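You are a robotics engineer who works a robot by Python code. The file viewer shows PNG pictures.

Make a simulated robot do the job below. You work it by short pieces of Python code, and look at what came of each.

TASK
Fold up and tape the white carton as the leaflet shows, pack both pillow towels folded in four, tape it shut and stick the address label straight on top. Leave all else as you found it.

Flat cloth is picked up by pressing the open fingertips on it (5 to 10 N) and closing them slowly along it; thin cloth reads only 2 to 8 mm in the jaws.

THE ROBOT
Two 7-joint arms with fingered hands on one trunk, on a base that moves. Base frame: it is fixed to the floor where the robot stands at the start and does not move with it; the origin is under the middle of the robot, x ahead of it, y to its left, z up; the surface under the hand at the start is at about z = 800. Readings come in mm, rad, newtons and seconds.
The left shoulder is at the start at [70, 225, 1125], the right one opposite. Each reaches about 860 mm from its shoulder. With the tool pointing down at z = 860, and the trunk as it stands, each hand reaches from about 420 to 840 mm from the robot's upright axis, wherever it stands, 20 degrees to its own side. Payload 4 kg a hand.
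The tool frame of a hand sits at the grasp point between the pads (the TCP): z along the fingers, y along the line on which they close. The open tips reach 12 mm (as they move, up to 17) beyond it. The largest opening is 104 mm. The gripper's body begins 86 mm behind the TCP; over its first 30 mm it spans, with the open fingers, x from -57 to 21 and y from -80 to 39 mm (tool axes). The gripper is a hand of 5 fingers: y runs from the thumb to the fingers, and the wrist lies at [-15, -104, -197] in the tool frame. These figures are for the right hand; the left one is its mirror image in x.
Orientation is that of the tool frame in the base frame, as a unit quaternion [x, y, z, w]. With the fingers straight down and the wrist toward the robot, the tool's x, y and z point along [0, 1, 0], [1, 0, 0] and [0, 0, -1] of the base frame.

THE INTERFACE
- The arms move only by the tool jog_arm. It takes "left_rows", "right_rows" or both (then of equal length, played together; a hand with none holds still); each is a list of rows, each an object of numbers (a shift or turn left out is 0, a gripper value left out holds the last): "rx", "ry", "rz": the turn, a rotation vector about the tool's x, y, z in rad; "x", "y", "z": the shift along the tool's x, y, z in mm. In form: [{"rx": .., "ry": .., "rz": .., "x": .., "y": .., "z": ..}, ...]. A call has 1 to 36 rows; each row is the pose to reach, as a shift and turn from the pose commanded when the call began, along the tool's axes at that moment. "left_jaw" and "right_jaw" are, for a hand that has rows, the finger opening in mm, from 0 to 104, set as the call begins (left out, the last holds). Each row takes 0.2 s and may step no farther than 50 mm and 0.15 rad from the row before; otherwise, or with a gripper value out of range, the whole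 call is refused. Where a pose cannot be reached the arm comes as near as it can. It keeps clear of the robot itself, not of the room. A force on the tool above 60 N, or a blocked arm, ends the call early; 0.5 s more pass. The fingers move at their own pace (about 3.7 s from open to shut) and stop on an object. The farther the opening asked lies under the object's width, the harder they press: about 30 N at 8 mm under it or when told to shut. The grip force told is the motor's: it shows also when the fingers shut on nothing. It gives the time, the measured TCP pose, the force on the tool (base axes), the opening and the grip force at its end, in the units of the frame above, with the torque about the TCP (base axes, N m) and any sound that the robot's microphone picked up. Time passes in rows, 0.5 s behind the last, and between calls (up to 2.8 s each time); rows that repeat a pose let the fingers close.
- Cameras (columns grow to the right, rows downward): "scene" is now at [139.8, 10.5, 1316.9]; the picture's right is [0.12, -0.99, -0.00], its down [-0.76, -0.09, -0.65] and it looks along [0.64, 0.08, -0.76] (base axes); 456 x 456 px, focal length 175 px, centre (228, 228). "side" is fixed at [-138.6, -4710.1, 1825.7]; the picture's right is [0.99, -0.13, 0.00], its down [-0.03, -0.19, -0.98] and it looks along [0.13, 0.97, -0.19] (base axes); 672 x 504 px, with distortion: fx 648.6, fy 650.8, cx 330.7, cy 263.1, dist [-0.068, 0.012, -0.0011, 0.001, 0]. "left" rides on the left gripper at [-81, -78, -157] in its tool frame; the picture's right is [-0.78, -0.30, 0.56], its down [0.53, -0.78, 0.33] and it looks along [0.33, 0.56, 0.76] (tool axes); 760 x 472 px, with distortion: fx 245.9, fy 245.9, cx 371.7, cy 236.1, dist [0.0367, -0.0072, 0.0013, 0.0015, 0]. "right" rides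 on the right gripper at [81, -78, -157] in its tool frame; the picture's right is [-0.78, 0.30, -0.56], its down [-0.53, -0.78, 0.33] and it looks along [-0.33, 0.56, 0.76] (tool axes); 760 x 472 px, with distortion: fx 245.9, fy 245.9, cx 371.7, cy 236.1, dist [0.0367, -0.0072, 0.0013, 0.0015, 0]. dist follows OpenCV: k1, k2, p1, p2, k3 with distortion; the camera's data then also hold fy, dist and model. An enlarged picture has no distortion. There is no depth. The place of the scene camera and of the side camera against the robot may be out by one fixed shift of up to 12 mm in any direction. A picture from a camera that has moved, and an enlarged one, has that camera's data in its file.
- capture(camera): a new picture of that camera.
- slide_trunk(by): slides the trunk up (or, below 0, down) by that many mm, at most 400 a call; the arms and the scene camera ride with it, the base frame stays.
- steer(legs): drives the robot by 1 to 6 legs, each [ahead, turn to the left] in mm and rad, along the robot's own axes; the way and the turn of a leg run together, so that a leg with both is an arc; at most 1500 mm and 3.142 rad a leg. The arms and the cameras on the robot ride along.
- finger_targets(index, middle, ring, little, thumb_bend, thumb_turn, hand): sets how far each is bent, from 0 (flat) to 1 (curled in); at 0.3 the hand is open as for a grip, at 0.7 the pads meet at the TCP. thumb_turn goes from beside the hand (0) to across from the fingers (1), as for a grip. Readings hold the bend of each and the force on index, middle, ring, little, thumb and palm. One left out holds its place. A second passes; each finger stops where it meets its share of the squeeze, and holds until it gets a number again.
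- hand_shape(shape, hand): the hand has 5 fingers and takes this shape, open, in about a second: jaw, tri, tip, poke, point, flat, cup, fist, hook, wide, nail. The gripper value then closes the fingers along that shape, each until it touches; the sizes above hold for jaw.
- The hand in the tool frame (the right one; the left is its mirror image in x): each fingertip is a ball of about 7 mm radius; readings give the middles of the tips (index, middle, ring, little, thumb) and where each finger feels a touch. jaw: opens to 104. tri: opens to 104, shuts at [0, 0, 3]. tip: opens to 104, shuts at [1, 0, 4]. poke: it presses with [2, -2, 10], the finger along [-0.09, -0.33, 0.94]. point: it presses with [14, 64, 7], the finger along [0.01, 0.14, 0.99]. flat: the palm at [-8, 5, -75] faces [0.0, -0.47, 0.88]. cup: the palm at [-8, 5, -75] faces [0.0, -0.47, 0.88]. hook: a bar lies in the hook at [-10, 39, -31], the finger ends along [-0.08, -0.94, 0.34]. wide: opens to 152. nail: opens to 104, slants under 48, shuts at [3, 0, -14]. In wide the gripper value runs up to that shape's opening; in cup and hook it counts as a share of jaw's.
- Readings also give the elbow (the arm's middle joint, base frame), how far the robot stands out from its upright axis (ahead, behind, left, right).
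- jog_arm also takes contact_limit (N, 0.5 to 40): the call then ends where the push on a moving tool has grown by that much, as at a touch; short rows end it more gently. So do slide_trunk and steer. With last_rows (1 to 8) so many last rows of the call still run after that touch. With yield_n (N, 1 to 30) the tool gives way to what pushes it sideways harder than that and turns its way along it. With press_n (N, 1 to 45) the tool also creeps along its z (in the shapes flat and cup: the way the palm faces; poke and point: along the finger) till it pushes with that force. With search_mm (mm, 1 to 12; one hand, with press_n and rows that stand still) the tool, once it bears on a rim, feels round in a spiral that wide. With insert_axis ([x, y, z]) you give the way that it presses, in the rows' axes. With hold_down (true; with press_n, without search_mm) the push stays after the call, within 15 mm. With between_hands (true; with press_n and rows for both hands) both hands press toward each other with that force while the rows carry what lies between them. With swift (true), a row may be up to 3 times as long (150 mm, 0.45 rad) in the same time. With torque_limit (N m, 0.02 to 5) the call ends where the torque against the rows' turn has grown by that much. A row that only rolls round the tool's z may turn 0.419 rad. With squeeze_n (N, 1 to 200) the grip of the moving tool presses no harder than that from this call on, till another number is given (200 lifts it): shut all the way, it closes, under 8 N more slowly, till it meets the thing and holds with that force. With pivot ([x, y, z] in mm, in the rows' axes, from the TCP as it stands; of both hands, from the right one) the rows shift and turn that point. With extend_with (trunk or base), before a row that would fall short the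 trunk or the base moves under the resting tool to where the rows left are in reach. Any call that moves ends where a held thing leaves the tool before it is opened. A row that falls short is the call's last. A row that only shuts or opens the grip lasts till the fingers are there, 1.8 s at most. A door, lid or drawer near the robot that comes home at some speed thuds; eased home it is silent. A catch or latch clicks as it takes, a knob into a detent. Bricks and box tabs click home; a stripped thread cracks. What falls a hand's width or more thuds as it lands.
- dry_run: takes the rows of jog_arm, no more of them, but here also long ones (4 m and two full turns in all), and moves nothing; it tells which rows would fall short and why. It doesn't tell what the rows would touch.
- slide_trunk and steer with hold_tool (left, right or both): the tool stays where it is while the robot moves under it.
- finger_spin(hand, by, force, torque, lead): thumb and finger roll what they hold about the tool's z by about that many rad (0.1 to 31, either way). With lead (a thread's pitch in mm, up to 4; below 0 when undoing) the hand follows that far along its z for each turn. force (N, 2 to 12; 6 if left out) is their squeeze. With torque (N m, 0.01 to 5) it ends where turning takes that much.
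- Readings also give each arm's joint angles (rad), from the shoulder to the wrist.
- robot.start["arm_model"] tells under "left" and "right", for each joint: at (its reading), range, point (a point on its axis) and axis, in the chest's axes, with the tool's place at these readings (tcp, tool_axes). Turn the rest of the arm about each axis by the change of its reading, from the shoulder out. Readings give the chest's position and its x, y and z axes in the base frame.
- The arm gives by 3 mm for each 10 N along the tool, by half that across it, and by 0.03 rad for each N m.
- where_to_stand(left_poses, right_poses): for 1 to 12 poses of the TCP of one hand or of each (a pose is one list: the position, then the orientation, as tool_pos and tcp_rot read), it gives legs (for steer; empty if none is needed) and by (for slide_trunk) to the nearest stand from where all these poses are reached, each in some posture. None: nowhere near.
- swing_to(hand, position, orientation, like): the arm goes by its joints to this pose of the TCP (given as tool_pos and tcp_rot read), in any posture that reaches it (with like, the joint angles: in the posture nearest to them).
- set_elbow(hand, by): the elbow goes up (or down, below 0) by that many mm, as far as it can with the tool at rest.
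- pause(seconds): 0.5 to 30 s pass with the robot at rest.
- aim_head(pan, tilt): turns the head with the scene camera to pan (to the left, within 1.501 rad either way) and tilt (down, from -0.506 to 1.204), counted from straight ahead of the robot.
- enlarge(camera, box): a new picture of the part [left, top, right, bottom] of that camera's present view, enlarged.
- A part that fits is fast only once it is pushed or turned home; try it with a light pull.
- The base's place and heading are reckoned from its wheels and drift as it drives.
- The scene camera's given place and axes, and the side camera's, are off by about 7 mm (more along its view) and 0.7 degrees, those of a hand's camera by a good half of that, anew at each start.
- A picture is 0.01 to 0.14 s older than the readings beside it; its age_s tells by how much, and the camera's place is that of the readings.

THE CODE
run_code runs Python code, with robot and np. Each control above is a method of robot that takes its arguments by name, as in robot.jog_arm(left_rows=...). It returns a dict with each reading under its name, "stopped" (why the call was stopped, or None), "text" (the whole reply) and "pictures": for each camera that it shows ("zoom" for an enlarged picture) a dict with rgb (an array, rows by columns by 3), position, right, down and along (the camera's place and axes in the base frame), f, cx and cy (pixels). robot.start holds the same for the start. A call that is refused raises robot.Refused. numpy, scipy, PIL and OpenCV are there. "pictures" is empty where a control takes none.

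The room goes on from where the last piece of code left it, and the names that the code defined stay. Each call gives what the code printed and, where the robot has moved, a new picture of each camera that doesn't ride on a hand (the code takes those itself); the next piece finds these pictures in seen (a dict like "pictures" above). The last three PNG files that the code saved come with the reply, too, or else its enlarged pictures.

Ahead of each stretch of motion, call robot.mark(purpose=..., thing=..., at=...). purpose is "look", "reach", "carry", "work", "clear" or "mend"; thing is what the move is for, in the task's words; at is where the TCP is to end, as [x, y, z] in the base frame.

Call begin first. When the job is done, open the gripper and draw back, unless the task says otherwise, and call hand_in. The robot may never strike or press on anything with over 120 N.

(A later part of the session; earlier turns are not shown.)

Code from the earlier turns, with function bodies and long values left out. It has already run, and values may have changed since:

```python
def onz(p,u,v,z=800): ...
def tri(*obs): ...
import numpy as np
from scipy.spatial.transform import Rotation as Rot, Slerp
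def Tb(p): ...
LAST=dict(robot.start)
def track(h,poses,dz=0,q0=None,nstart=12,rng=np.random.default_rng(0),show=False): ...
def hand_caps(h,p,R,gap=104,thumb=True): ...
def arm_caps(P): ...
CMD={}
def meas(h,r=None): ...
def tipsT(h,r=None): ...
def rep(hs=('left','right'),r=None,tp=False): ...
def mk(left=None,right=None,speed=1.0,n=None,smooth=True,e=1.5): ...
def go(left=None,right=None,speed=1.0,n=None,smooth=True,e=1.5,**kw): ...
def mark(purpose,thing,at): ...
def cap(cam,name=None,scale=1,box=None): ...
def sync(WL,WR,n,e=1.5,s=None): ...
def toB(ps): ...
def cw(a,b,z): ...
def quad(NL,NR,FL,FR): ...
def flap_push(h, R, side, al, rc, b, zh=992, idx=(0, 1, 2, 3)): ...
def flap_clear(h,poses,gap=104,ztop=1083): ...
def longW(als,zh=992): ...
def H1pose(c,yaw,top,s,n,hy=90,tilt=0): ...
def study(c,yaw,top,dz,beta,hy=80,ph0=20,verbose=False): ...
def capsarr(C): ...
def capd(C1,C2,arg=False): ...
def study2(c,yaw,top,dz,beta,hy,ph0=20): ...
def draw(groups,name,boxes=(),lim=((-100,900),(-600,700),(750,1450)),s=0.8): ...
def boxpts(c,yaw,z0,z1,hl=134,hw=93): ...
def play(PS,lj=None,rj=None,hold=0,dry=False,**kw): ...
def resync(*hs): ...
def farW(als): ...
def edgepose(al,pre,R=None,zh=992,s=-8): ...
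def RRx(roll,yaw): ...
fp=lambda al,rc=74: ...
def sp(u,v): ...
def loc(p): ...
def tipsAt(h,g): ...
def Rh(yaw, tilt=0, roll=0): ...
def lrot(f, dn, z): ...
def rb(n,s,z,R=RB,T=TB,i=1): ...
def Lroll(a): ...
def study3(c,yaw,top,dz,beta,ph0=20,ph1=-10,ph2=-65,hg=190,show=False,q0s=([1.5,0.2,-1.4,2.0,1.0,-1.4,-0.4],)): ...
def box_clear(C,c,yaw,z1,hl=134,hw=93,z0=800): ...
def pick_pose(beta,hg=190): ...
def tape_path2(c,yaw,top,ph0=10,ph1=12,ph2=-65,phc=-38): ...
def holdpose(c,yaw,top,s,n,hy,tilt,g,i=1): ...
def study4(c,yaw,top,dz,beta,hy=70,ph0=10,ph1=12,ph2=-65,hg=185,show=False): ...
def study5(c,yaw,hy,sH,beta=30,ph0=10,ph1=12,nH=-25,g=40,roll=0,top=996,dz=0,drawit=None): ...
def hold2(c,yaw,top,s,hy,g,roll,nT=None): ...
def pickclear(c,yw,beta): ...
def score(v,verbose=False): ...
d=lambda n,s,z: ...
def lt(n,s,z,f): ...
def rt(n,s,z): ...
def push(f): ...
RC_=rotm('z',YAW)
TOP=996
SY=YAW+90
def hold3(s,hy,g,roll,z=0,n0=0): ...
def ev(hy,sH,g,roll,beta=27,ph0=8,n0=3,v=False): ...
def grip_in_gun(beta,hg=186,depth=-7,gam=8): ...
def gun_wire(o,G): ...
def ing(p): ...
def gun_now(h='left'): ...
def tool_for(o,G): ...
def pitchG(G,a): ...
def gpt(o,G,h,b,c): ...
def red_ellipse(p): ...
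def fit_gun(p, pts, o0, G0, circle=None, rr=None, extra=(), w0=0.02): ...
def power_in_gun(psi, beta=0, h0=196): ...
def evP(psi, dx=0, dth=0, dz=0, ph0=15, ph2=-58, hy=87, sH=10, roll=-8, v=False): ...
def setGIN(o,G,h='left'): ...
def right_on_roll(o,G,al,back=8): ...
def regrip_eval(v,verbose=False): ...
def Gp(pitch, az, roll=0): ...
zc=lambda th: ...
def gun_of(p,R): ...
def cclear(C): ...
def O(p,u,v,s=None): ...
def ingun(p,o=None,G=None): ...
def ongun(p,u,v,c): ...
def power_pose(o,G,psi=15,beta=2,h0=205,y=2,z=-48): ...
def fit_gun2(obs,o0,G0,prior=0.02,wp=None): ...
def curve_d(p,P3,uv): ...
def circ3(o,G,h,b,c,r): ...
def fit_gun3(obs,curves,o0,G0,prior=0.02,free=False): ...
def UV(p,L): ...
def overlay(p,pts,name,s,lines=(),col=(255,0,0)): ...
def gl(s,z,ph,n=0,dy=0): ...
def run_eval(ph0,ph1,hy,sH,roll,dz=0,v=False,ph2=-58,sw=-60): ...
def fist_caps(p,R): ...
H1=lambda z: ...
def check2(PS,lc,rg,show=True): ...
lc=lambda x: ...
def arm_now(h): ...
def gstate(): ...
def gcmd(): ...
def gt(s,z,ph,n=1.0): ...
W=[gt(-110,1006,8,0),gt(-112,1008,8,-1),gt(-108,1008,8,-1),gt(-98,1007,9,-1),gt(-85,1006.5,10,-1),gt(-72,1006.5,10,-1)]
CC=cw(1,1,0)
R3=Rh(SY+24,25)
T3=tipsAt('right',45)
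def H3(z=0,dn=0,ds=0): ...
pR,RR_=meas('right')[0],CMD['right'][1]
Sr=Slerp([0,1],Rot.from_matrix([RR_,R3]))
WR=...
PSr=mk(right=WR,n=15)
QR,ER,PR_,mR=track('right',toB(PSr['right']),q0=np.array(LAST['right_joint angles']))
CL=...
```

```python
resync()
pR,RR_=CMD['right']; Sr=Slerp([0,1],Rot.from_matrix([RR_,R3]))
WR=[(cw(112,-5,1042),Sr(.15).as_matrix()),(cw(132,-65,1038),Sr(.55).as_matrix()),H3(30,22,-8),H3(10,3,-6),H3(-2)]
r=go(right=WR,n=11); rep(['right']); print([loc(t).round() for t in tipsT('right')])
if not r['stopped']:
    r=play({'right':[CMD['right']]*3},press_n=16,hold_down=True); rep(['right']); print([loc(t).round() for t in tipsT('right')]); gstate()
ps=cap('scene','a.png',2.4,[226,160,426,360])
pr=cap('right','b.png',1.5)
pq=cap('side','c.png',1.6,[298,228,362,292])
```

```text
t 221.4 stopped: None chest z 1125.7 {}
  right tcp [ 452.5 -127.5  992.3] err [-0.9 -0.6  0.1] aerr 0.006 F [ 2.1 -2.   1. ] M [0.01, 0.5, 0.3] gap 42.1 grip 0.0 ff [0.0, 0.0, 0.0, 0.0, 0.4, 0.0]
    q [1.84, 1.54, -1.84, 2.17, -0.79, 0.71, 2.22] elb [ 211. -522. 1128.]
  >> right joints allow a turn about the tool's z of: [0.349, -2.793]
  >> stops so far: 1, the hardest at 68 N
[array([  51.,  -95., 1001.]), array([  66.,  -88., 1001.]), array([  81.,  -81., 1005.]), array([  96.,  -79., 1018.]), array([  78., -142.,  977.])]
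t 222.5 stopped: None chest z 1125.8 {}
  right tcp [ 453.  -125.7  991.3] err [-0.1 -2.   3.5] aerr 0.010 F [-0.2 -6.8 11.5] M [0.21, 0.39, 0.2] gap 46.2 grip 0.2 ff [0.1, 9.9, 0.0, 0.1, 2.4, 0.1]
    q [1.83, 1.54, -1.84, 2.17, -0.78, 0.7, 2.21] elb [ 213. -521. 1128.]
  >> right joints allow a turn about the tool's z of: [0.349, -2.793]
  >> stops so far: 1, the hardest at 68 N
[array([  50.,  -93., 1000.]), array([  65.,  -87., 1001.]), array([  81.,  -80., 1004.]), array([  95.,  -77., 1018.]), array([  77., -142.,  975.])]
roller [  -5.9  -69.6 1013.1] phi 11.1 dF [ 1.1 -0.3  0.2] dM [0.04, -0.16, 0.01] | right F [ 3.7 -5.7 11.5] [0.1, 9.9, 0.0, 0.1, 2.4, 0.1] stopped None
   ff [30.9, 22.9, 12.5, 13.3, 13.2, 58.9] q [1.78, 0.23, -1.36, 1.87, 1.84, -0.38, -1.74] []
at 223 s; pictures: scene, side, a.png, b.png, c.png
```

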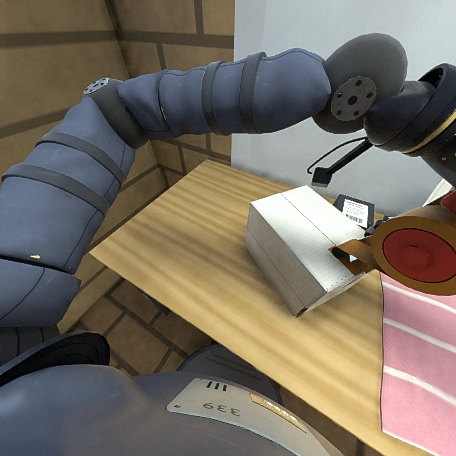

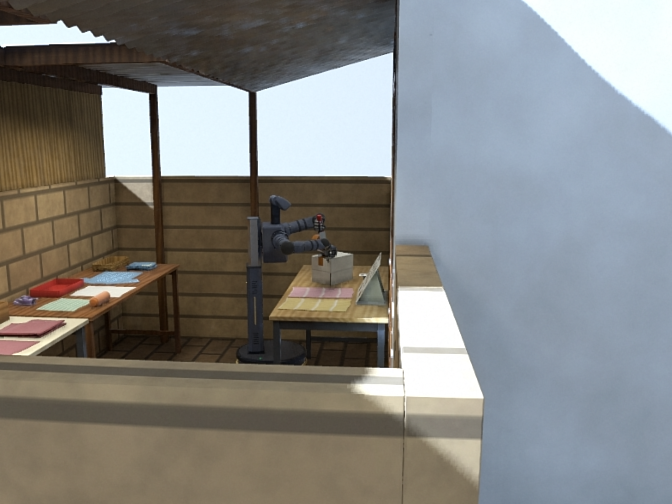

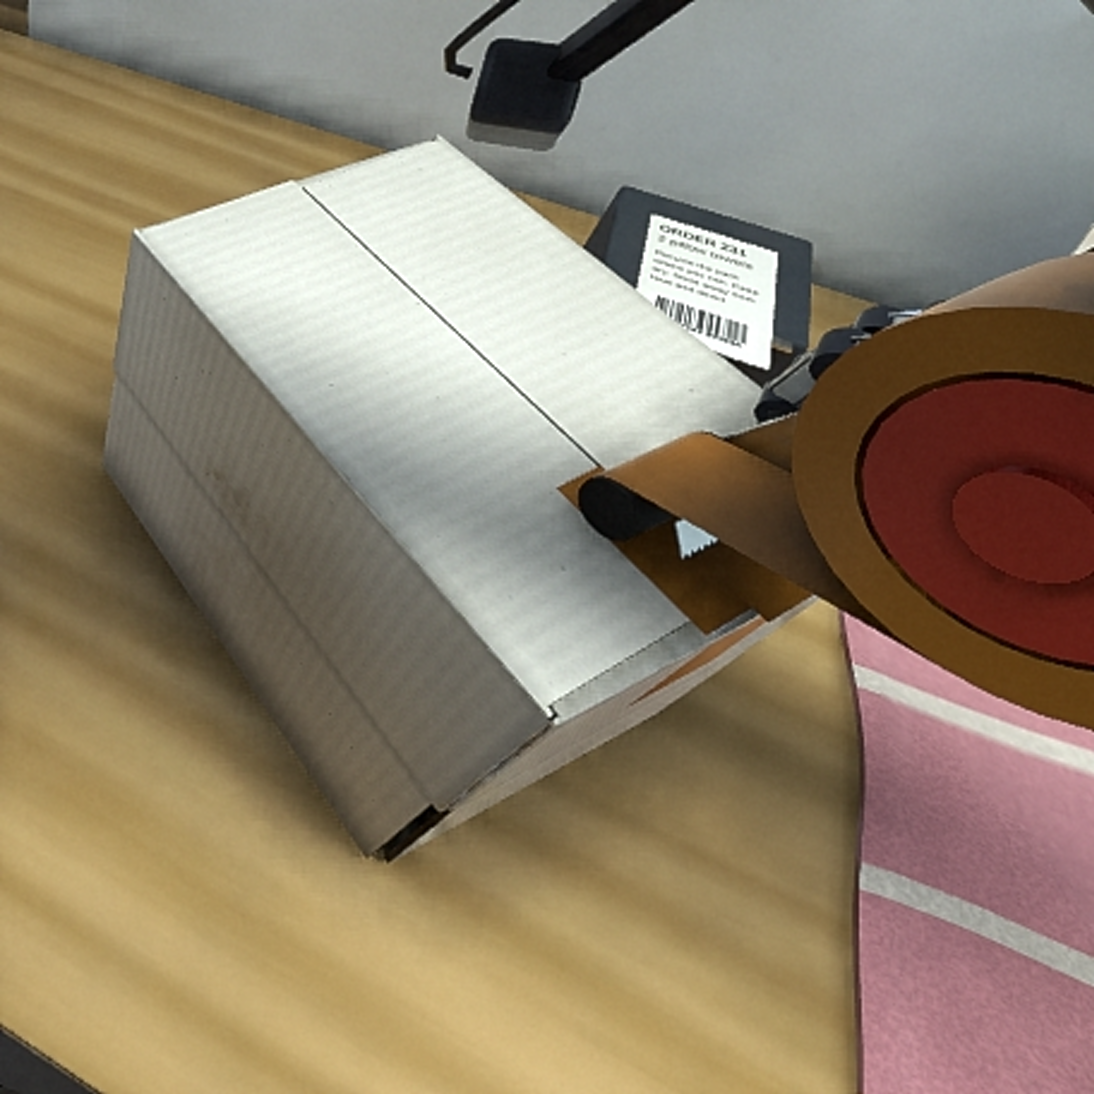

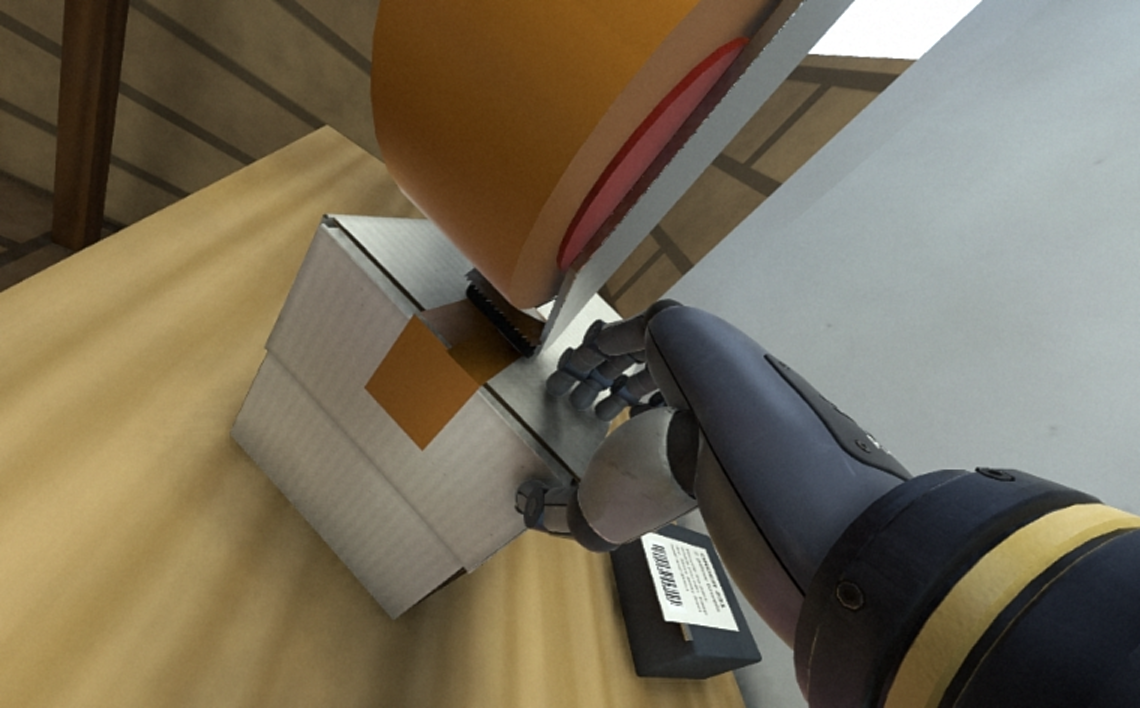

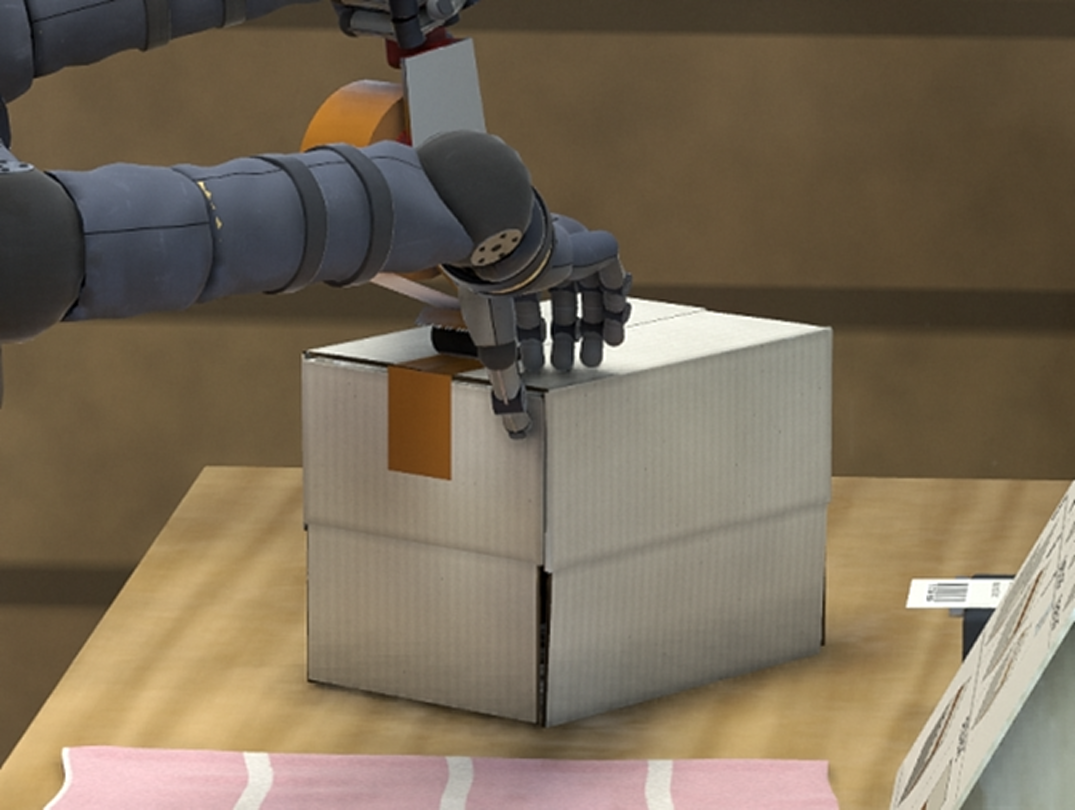

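```python
pl=cap('left'); cir,e=red_ellipse(pl)
ps2=cap('scene','a.png',2.4,[326,220,456,350]); ps2b=ps
pr2=cap('right','b.png',1.6,[230,90,460,260]); pr2['S']=1.6
print('far end: NL',loc(onz(*O(ps,136,231),994.5)),'FL',loc(tri(O(ps,438,138),O(pq,831,327))[0]),'near flap end',loc(onz(*O(ps,293,181),996)),'far flap end',loc(onz(*O(ps,302,187),996)))
print('NR',loc(tri(O(ps,550,714),O(pr,326,218))[0]),'seam',loc(onz(*O(ps,598,467),996)))
```

```text
far end: NL [-93.3 132.9 994.5] FL [ 91.8 130.3 992.6] near flap end [ -4.3 130.  996. ] far flap end [ -3.1 124.2 996. ]
NR [ -92.6 -125.   993.8] seam [ -3.  -61.3 996. ]
at 223 s; pictures: a.png, b.png
```

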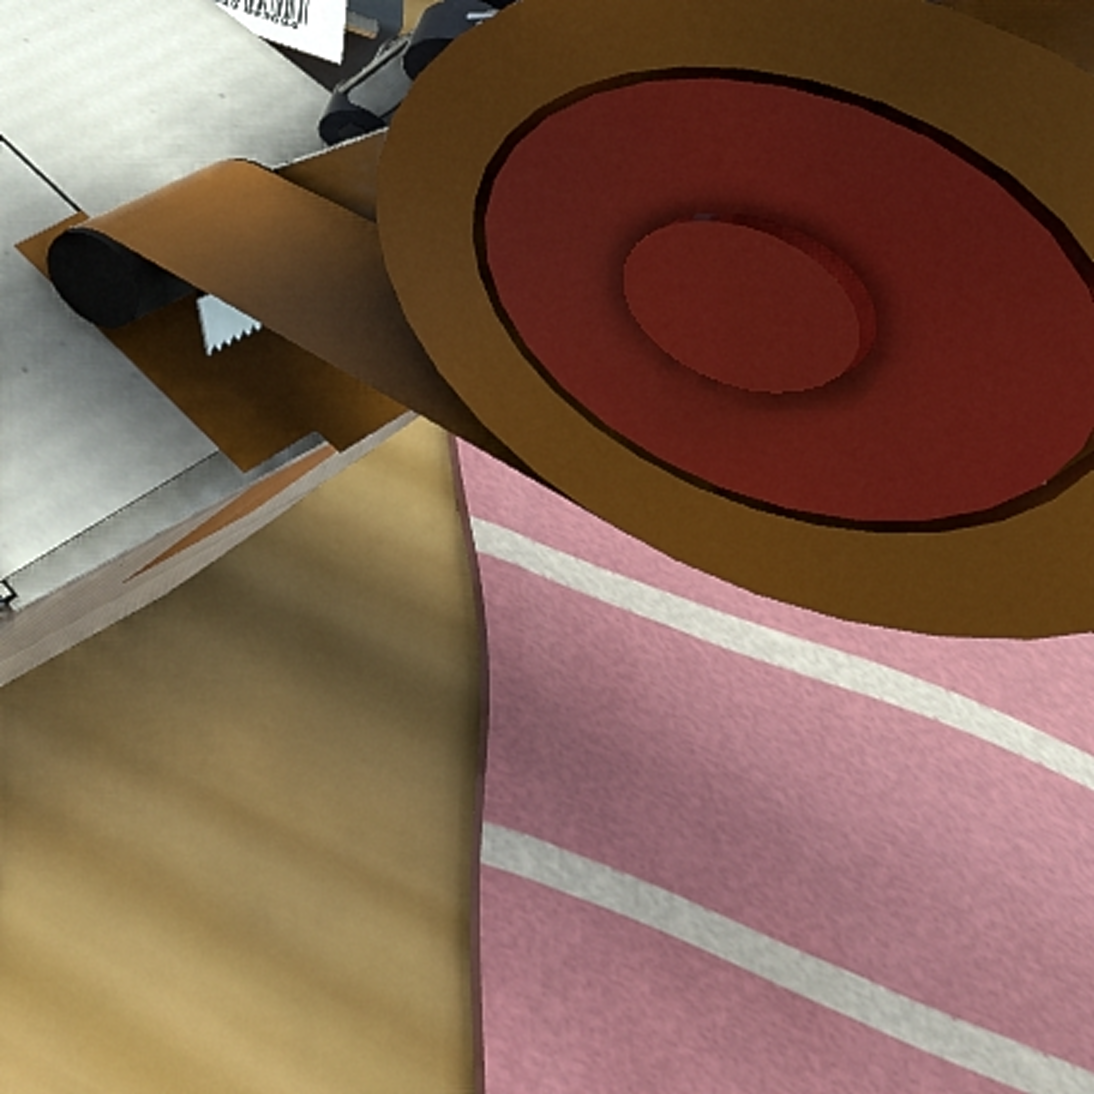

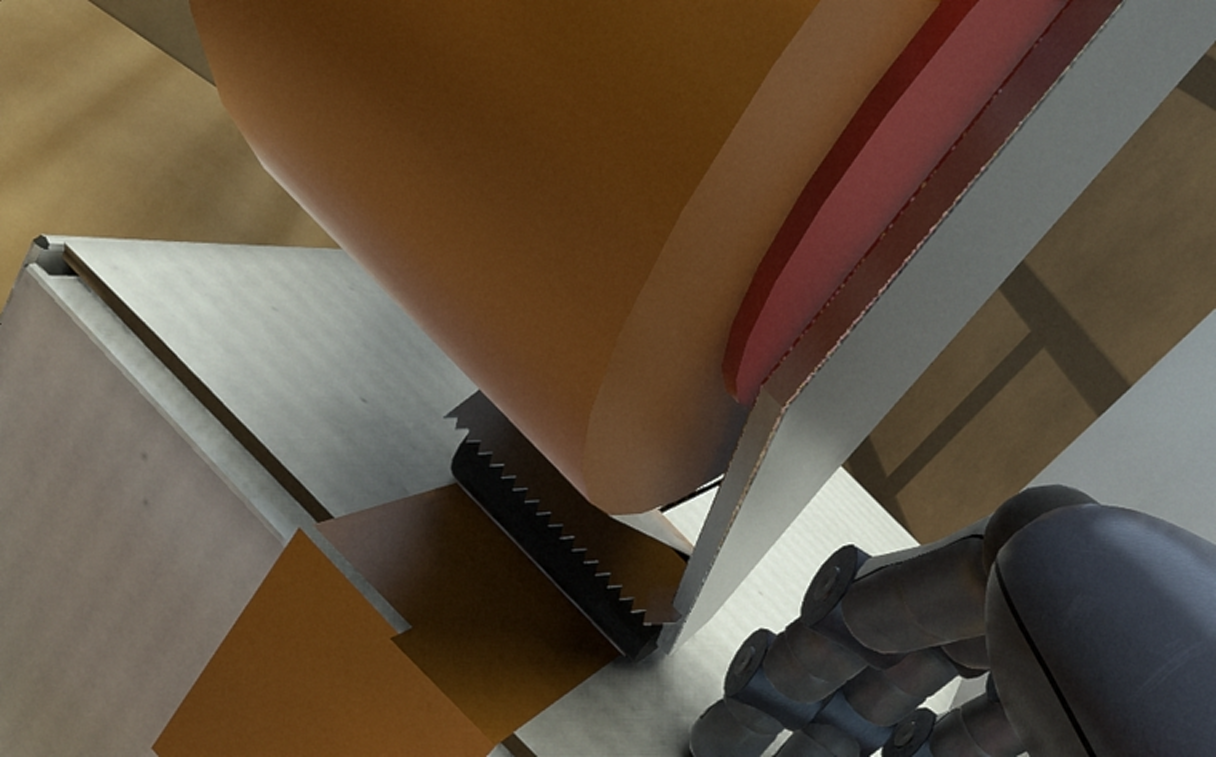

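```python
obs=[(ps2,(0,0,26),(93,279)),(ps2,(12,25,25),(207,356)),(pr2,(12,25,25),(444,417)),(pr2,(12,25,-25),(646,624)),(pr2,(77,56,-29.5),(783,410)),(pq,(181,16,-29.5),(472,39)),(pq,(181,64,-29.5),(406,57))]
curves=[(pl,(105,60,24.5,36.5),cir[::8]),(ps2,(105,60,24.5,36.5),UV(ps2,[(700,78),(560,110),(490,190),(490,270),(570,400),(720,490),(900,521),(1045,485),(1000,190),(860,105)]))]
o_,G_=gun_now()
f=fit_gun3(obs,curves,o_,G_); print(f[2:]); l=RC_.T@f[1]; print(loc(o_),loc(f[0]),l.round(3).tolist(),np.degrees(np.arctan2(l[1,0],-l[2,0])))
setGIN(f[0],f[1]); resync('left'); print(gcmd())
ZR=f[0][2]
W=[gt(-78,ZR-5,7,-2),gt(-40,ZR-5.5,6,-2),gt(20,ZR-5.5,3,-2),gt(70,ZR-5.5,-4,-2),gt(108,ZR-5.5,-14,-2)]
PS=sync(W,None,17,e=1.5,s=[0,.6,1.6,3,4.3,5.5])
W2=[gt(130,ZR-5,-25,-2),gt(140,992,-42,-2),gt(136,960,-55,-2),gt(136,930,-58,-2),gt(136,930,-38,-2)]
Q,E,PP,m=track('left',toB(PS['left']+W2),q0=np.array(LAST['left_joint angles'])); print(Q[-6:].round(2).tolist(),E.max().round(1),round(m,2))
play({'left':PS['left']+W2},dry=True);
```

```text
(array([-10.7,   3.1,  -3.7,  -3. , -12.8,  -6.3]), array([ 2.4,  0.6,  1.4,  2.3, 11.3,  2.6,  3. ]), np.float64(3.6))
[  -5.9  -69.6 1013.1] [  -1.1  -81.8 1006.9] [[0.028, -0.026, -0.999], [0.087, -0.996, 0.029], [-0.996, -0.088, -0.025]] 5.01719325740345
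(array([  -1.1,  -81.8, 1006.9]), np.float64(5.0))
[[1.14, 0.17, -0.43, 1.43, 1.93, -1.22, -2.21], [1.12, 0.14, -0.29, 1.23, 2.01, -1.3, -2.26], [1.09, 0.09, -0.12, 0.99, 2.09, -1.37, -2.29], [1.02, 0.04, 0.02, 0.81, 2.11, -1.43, -2.33], [1.01, 0.01, 0.1, 0.7, 2.08, -1.49, -2.39], [0.98, 0.02, -0.02, 1.04, 1.94, -1.46, -2.36]] 0.0 0.42
dry 22 rows: every row is in reach
at 223 s; pictures: scene, side
```

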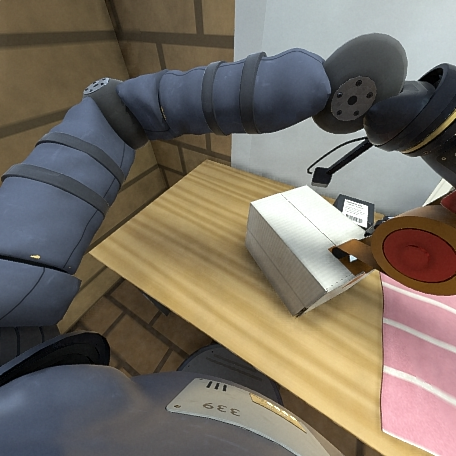

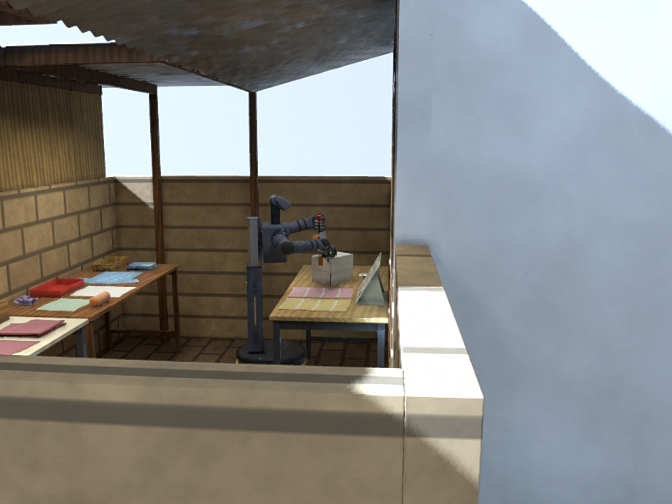

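```python
mark('work','tape the bottom seam',PS['left'][-1][0])
r=play(PS); gstate()
ps=cap('scene','a.png',2.4,[206,130,426,350])
pr=cap('right','b.png',1.5)
pq=cap('side','c.png',1.6,[298,218,372,292])
```

```text
roller [  -5.6  104.2 1006.4] phi -14.6 dF [-0.1 -3.6 12.3] dM [-0.09, 0.58, 0.35] | right F [ 3.2 -4.7 14.2] [0.2, 13.1, 0.0, 0.0, 3.7, 0.0] stopped None
   ff [31.9, 22.3, 11.9, 12.2, 11.9, 63.8] q [1.35, 0.42, -0.88, 1.42, 2.42, -0.94, -2.4] ['heard: rip, rip, rip']
at 226 s; pictures: scene, side, a.png, b.png, c.png
```

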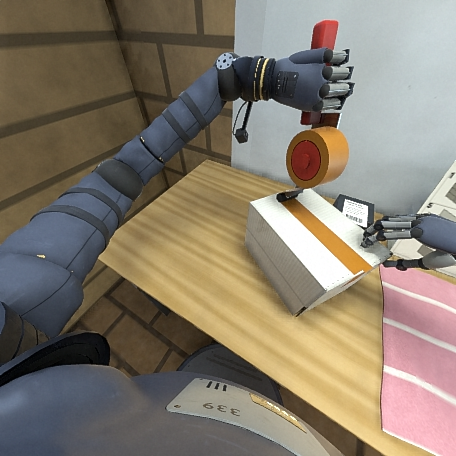

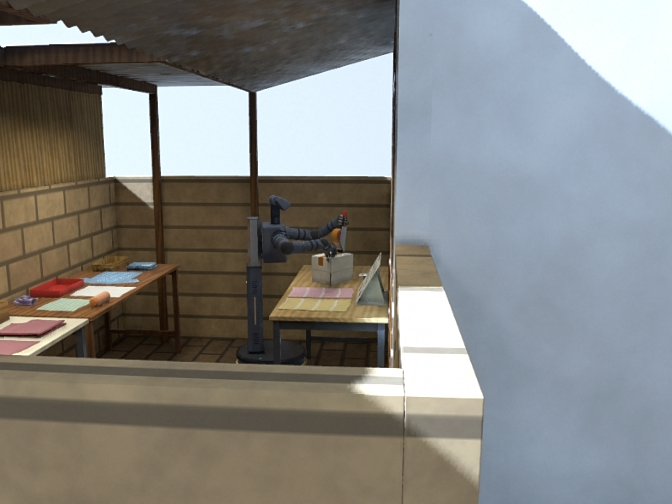

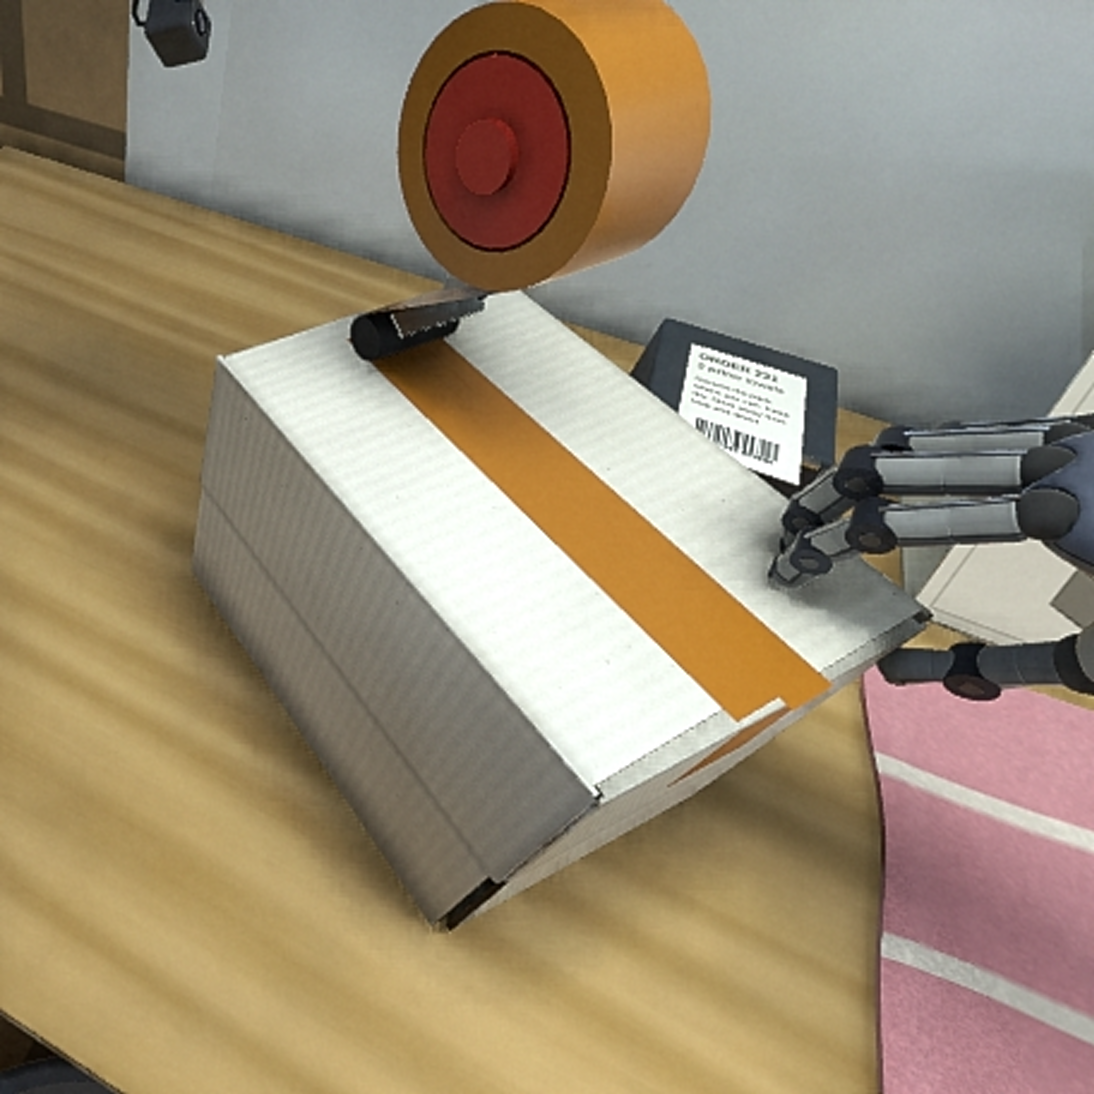

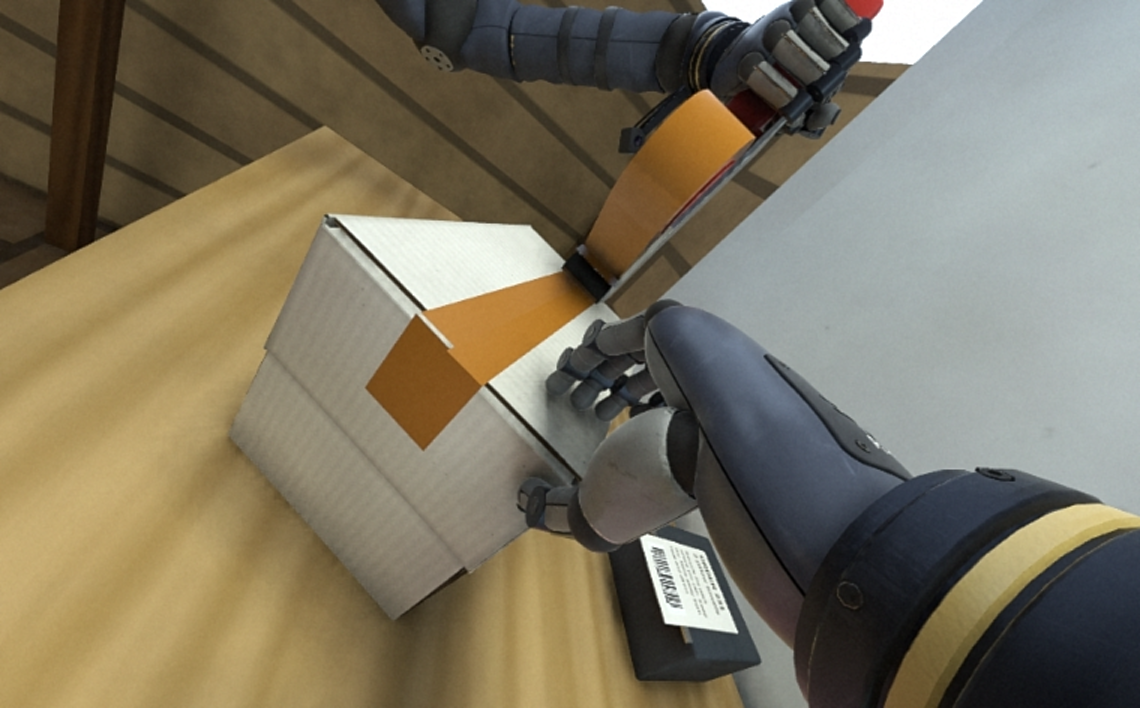

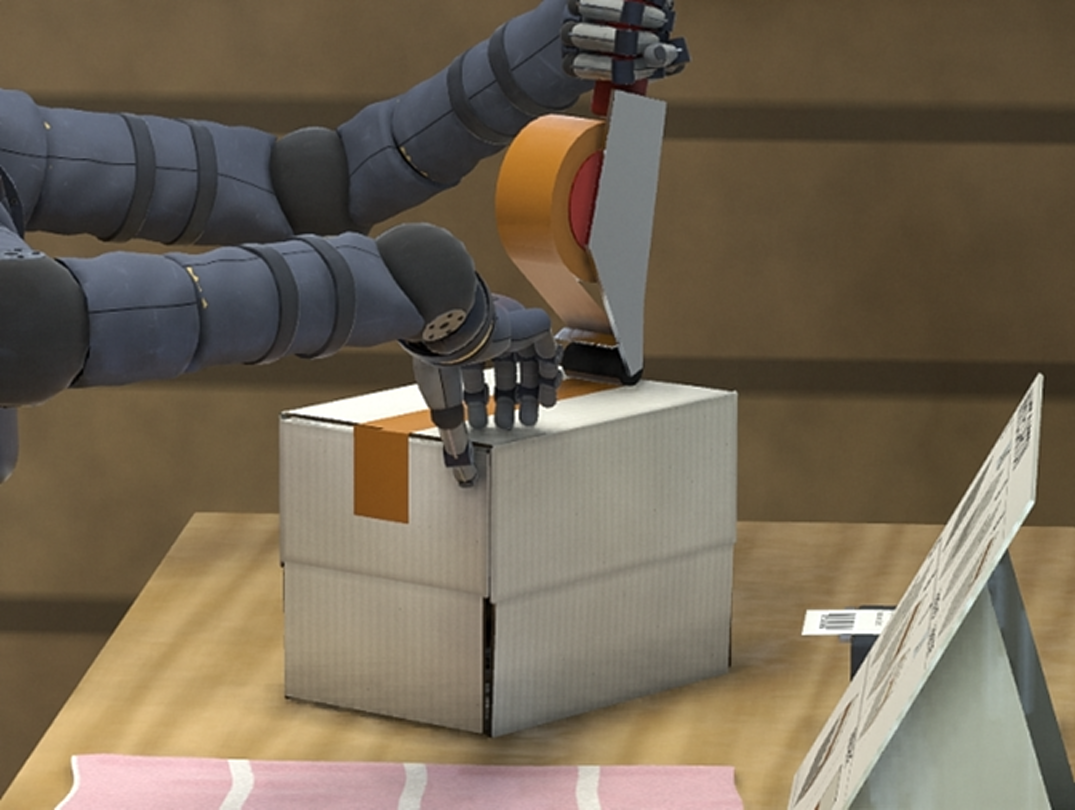

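```python
W=[gt(121,1001,-19,-2),gt(132,1000,-27,-2),gt(138,995,-42,-2),gt(137,989,-52,-2),gt(136,980,-57,-2)]
PS=sync(W,None,11,e=1.2,s=[0,.8,1.7,3.1,4.1,5])
r=play(PS); gstate()
ps=cap('scene','a.png',2.4,[220,110,340,230])
pl=cap('left','b.png',1.5)
pq=cap('side','c.png',1.6,[325,225,385,285])
```

```text
roller [ -6.7 128.2 992.8] phi -60.2 dF [ 1.8 -0.9 10.3] dM [-1.74, 0.67, -0.11] | right F [ 2.6 -5.6 15.4] [0.0, 15.2, 0.0, 0.0, 3.8, 0.0] stopped None
   ff [33.2, 22.0, 13.3, 13.9, 10.6, 82.4] q [1.05, 0.18, -0.31, 0.83, 2.49, -1.25, -2.34] ['heard: rip']
at 229 s; pictures: scene, side, a.png, b.png, c.png
```

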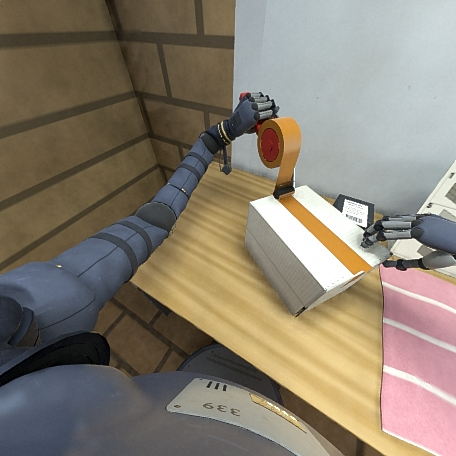

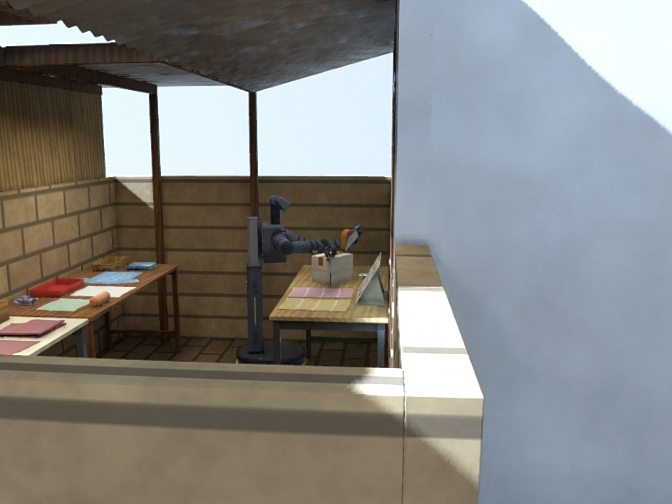

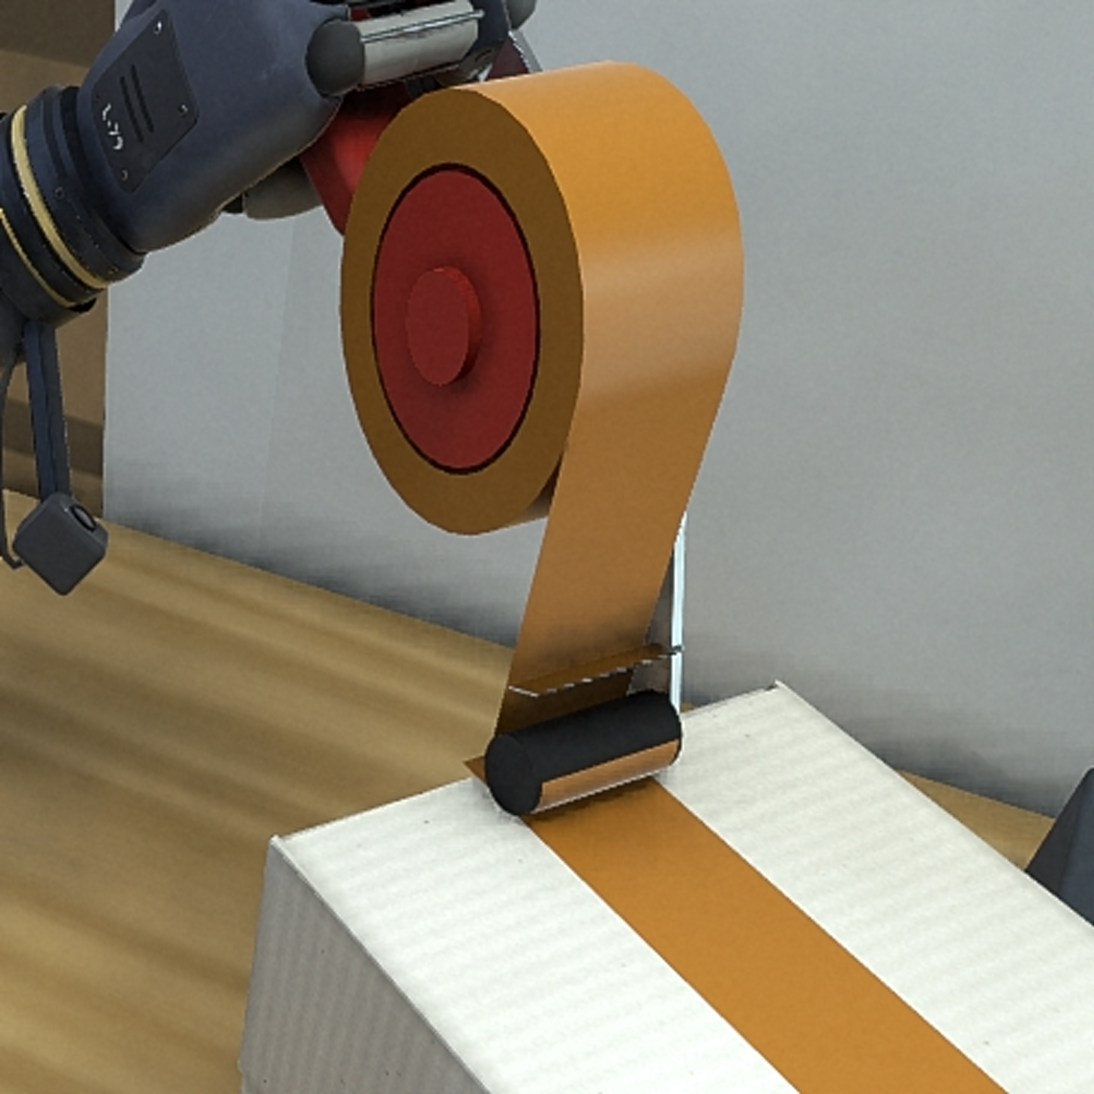

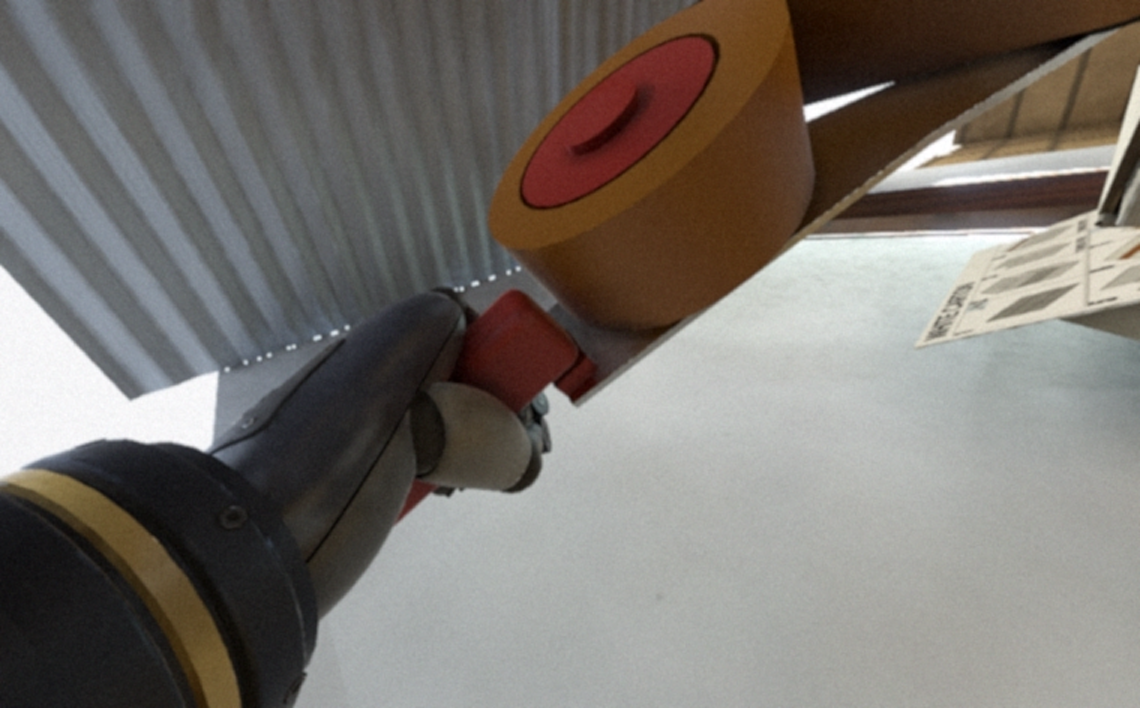

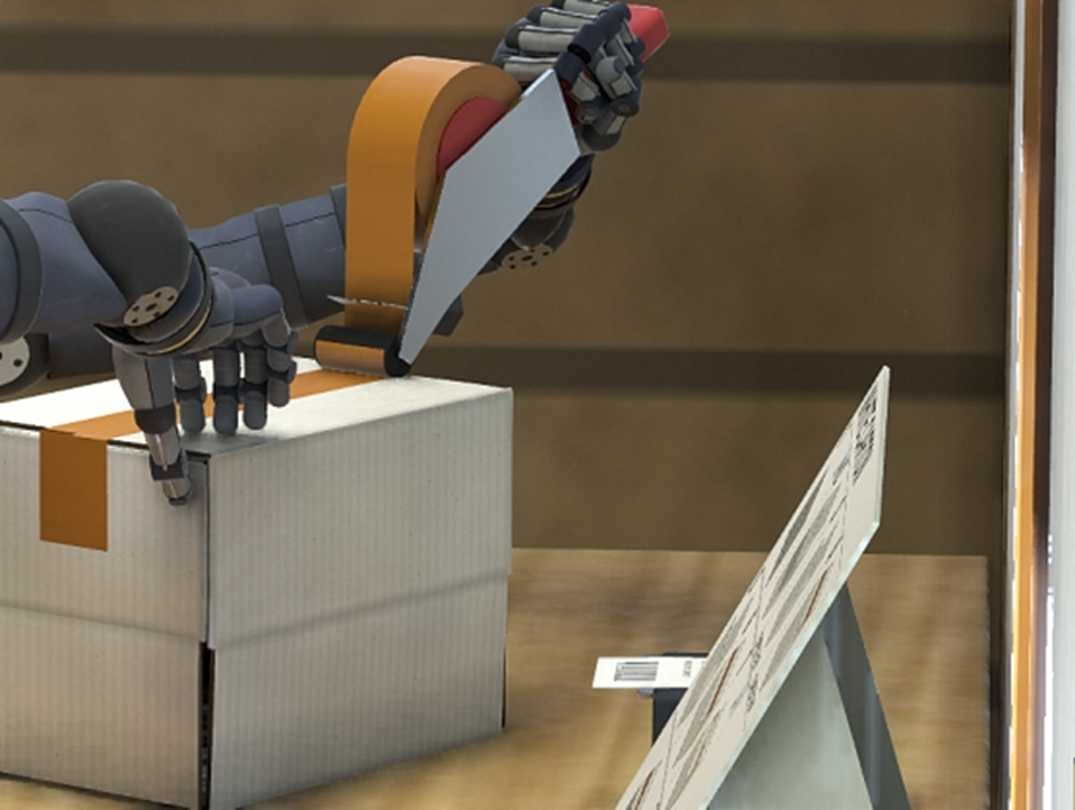

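```python
cir,e=red_ellipse(pl); cs,e2=red_ellipse(ps); print(e2)
obs=[(ps,(0,0,26),(513,773)),(ps,(12,25,25),(530,697)),(pq,(12,25,25),(329,297)),(pq,(12,25,-25),(395,304)),(pq,(181,16,-29.5),(580,153)),(pq,(181,64,-29.5),(553,69))]
curves=[(pl,(105,60,24.5,36.5),cir[::8]),(ps,(105,60,24.5,36.5),UV(ps,[(452,168),(400,205),(375,300),(395,415),(460,470),(520,420),(538,330),(510,215)]))]
o_,G_=gun_now()
f=fit_gun3(obs,curves,o_,G_); print(f[2:]); l=RC_.T@f[1]; print(loc(o_),loc(f[0]),l.round(3).tolist(),np.degrees(np.arctan2(l[1,0],-l[2,0])))
print(gcmd(), 'tape end',loc(onz(*O(ps,465,763),996)),'NL',loc(onz(*O(ps,272,839),994.5)),'FL',loc(tri(O(ps,778,682),O(pq,511,389))[0]))
```

```text
((189.10440063476562, 132.55728149414062), (66.48906707763672, 122.90695190429688), 177.2676239013672)
(array([ -5.4,   0.5,  -1.3,  -2.2, -10.7,  13.4]), array([1.5, 1.2, 1.2, 0.2, 1.5, 2.2]), np.float64(1.8))
[ -6.7 128.2 992.8] [  -2.5  118.1 1006.3] [[-0.012, -0.011, -1.0], [-0.89, -0.456, 0.015], [-0.456, 0.89, -0.005]] -62.83958773999133
(array([ -2., 136., 980.]), np.float64(-57.0)) tape end [-27.4 137.7 996. ] NL [-95.9 134.4 994.5] FL [ 90.4 132.1 992.7]
at 229 s; pictures: none, as the robot has not moved
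```

```python
W=[gt(141,985,-57,-2),gt(147,987,-57,-2),gt(152,986,-57,-2),gt(155,985,-57,-2),gt(155,984,-57,-2),gt(151,984,-57,-2),gt(149,981,-57,-2),gt(149,976,-57,-2)]
play({'left':W+[gt(149,950,-57,-2),gt(149,925,-55,-2)]},dry=True)
r=play({'left':W},hold=1); gstate()
ps=cap('scene','a.png',2.4,[220,110,340,230])
pl=cap('left','b.png',1.5)
pq=cap('side','c.png',1.6,[325,225,385,285])
```

```text
dry 10 rows: every row is in reach
roller [ -3.  150.8 972.3] phi -56.4 dF [0.7 1.5 1.3] dM [0.26, 0.2, -0.1] | right F [ 2.5 -4.9 14.4] [0.0, 14.7, 0.1, 0.1, 3.9, 0.0] stopped None
   ff [31.1, 21.3, 12.1, 12.6, 17.2, 52.9] q [1.11, 0.16, -0.3, 0.68, 2.48, -1.38, -2.44] []
at 231 s; pictures: scene, side, a.png, b.png, c.png
```

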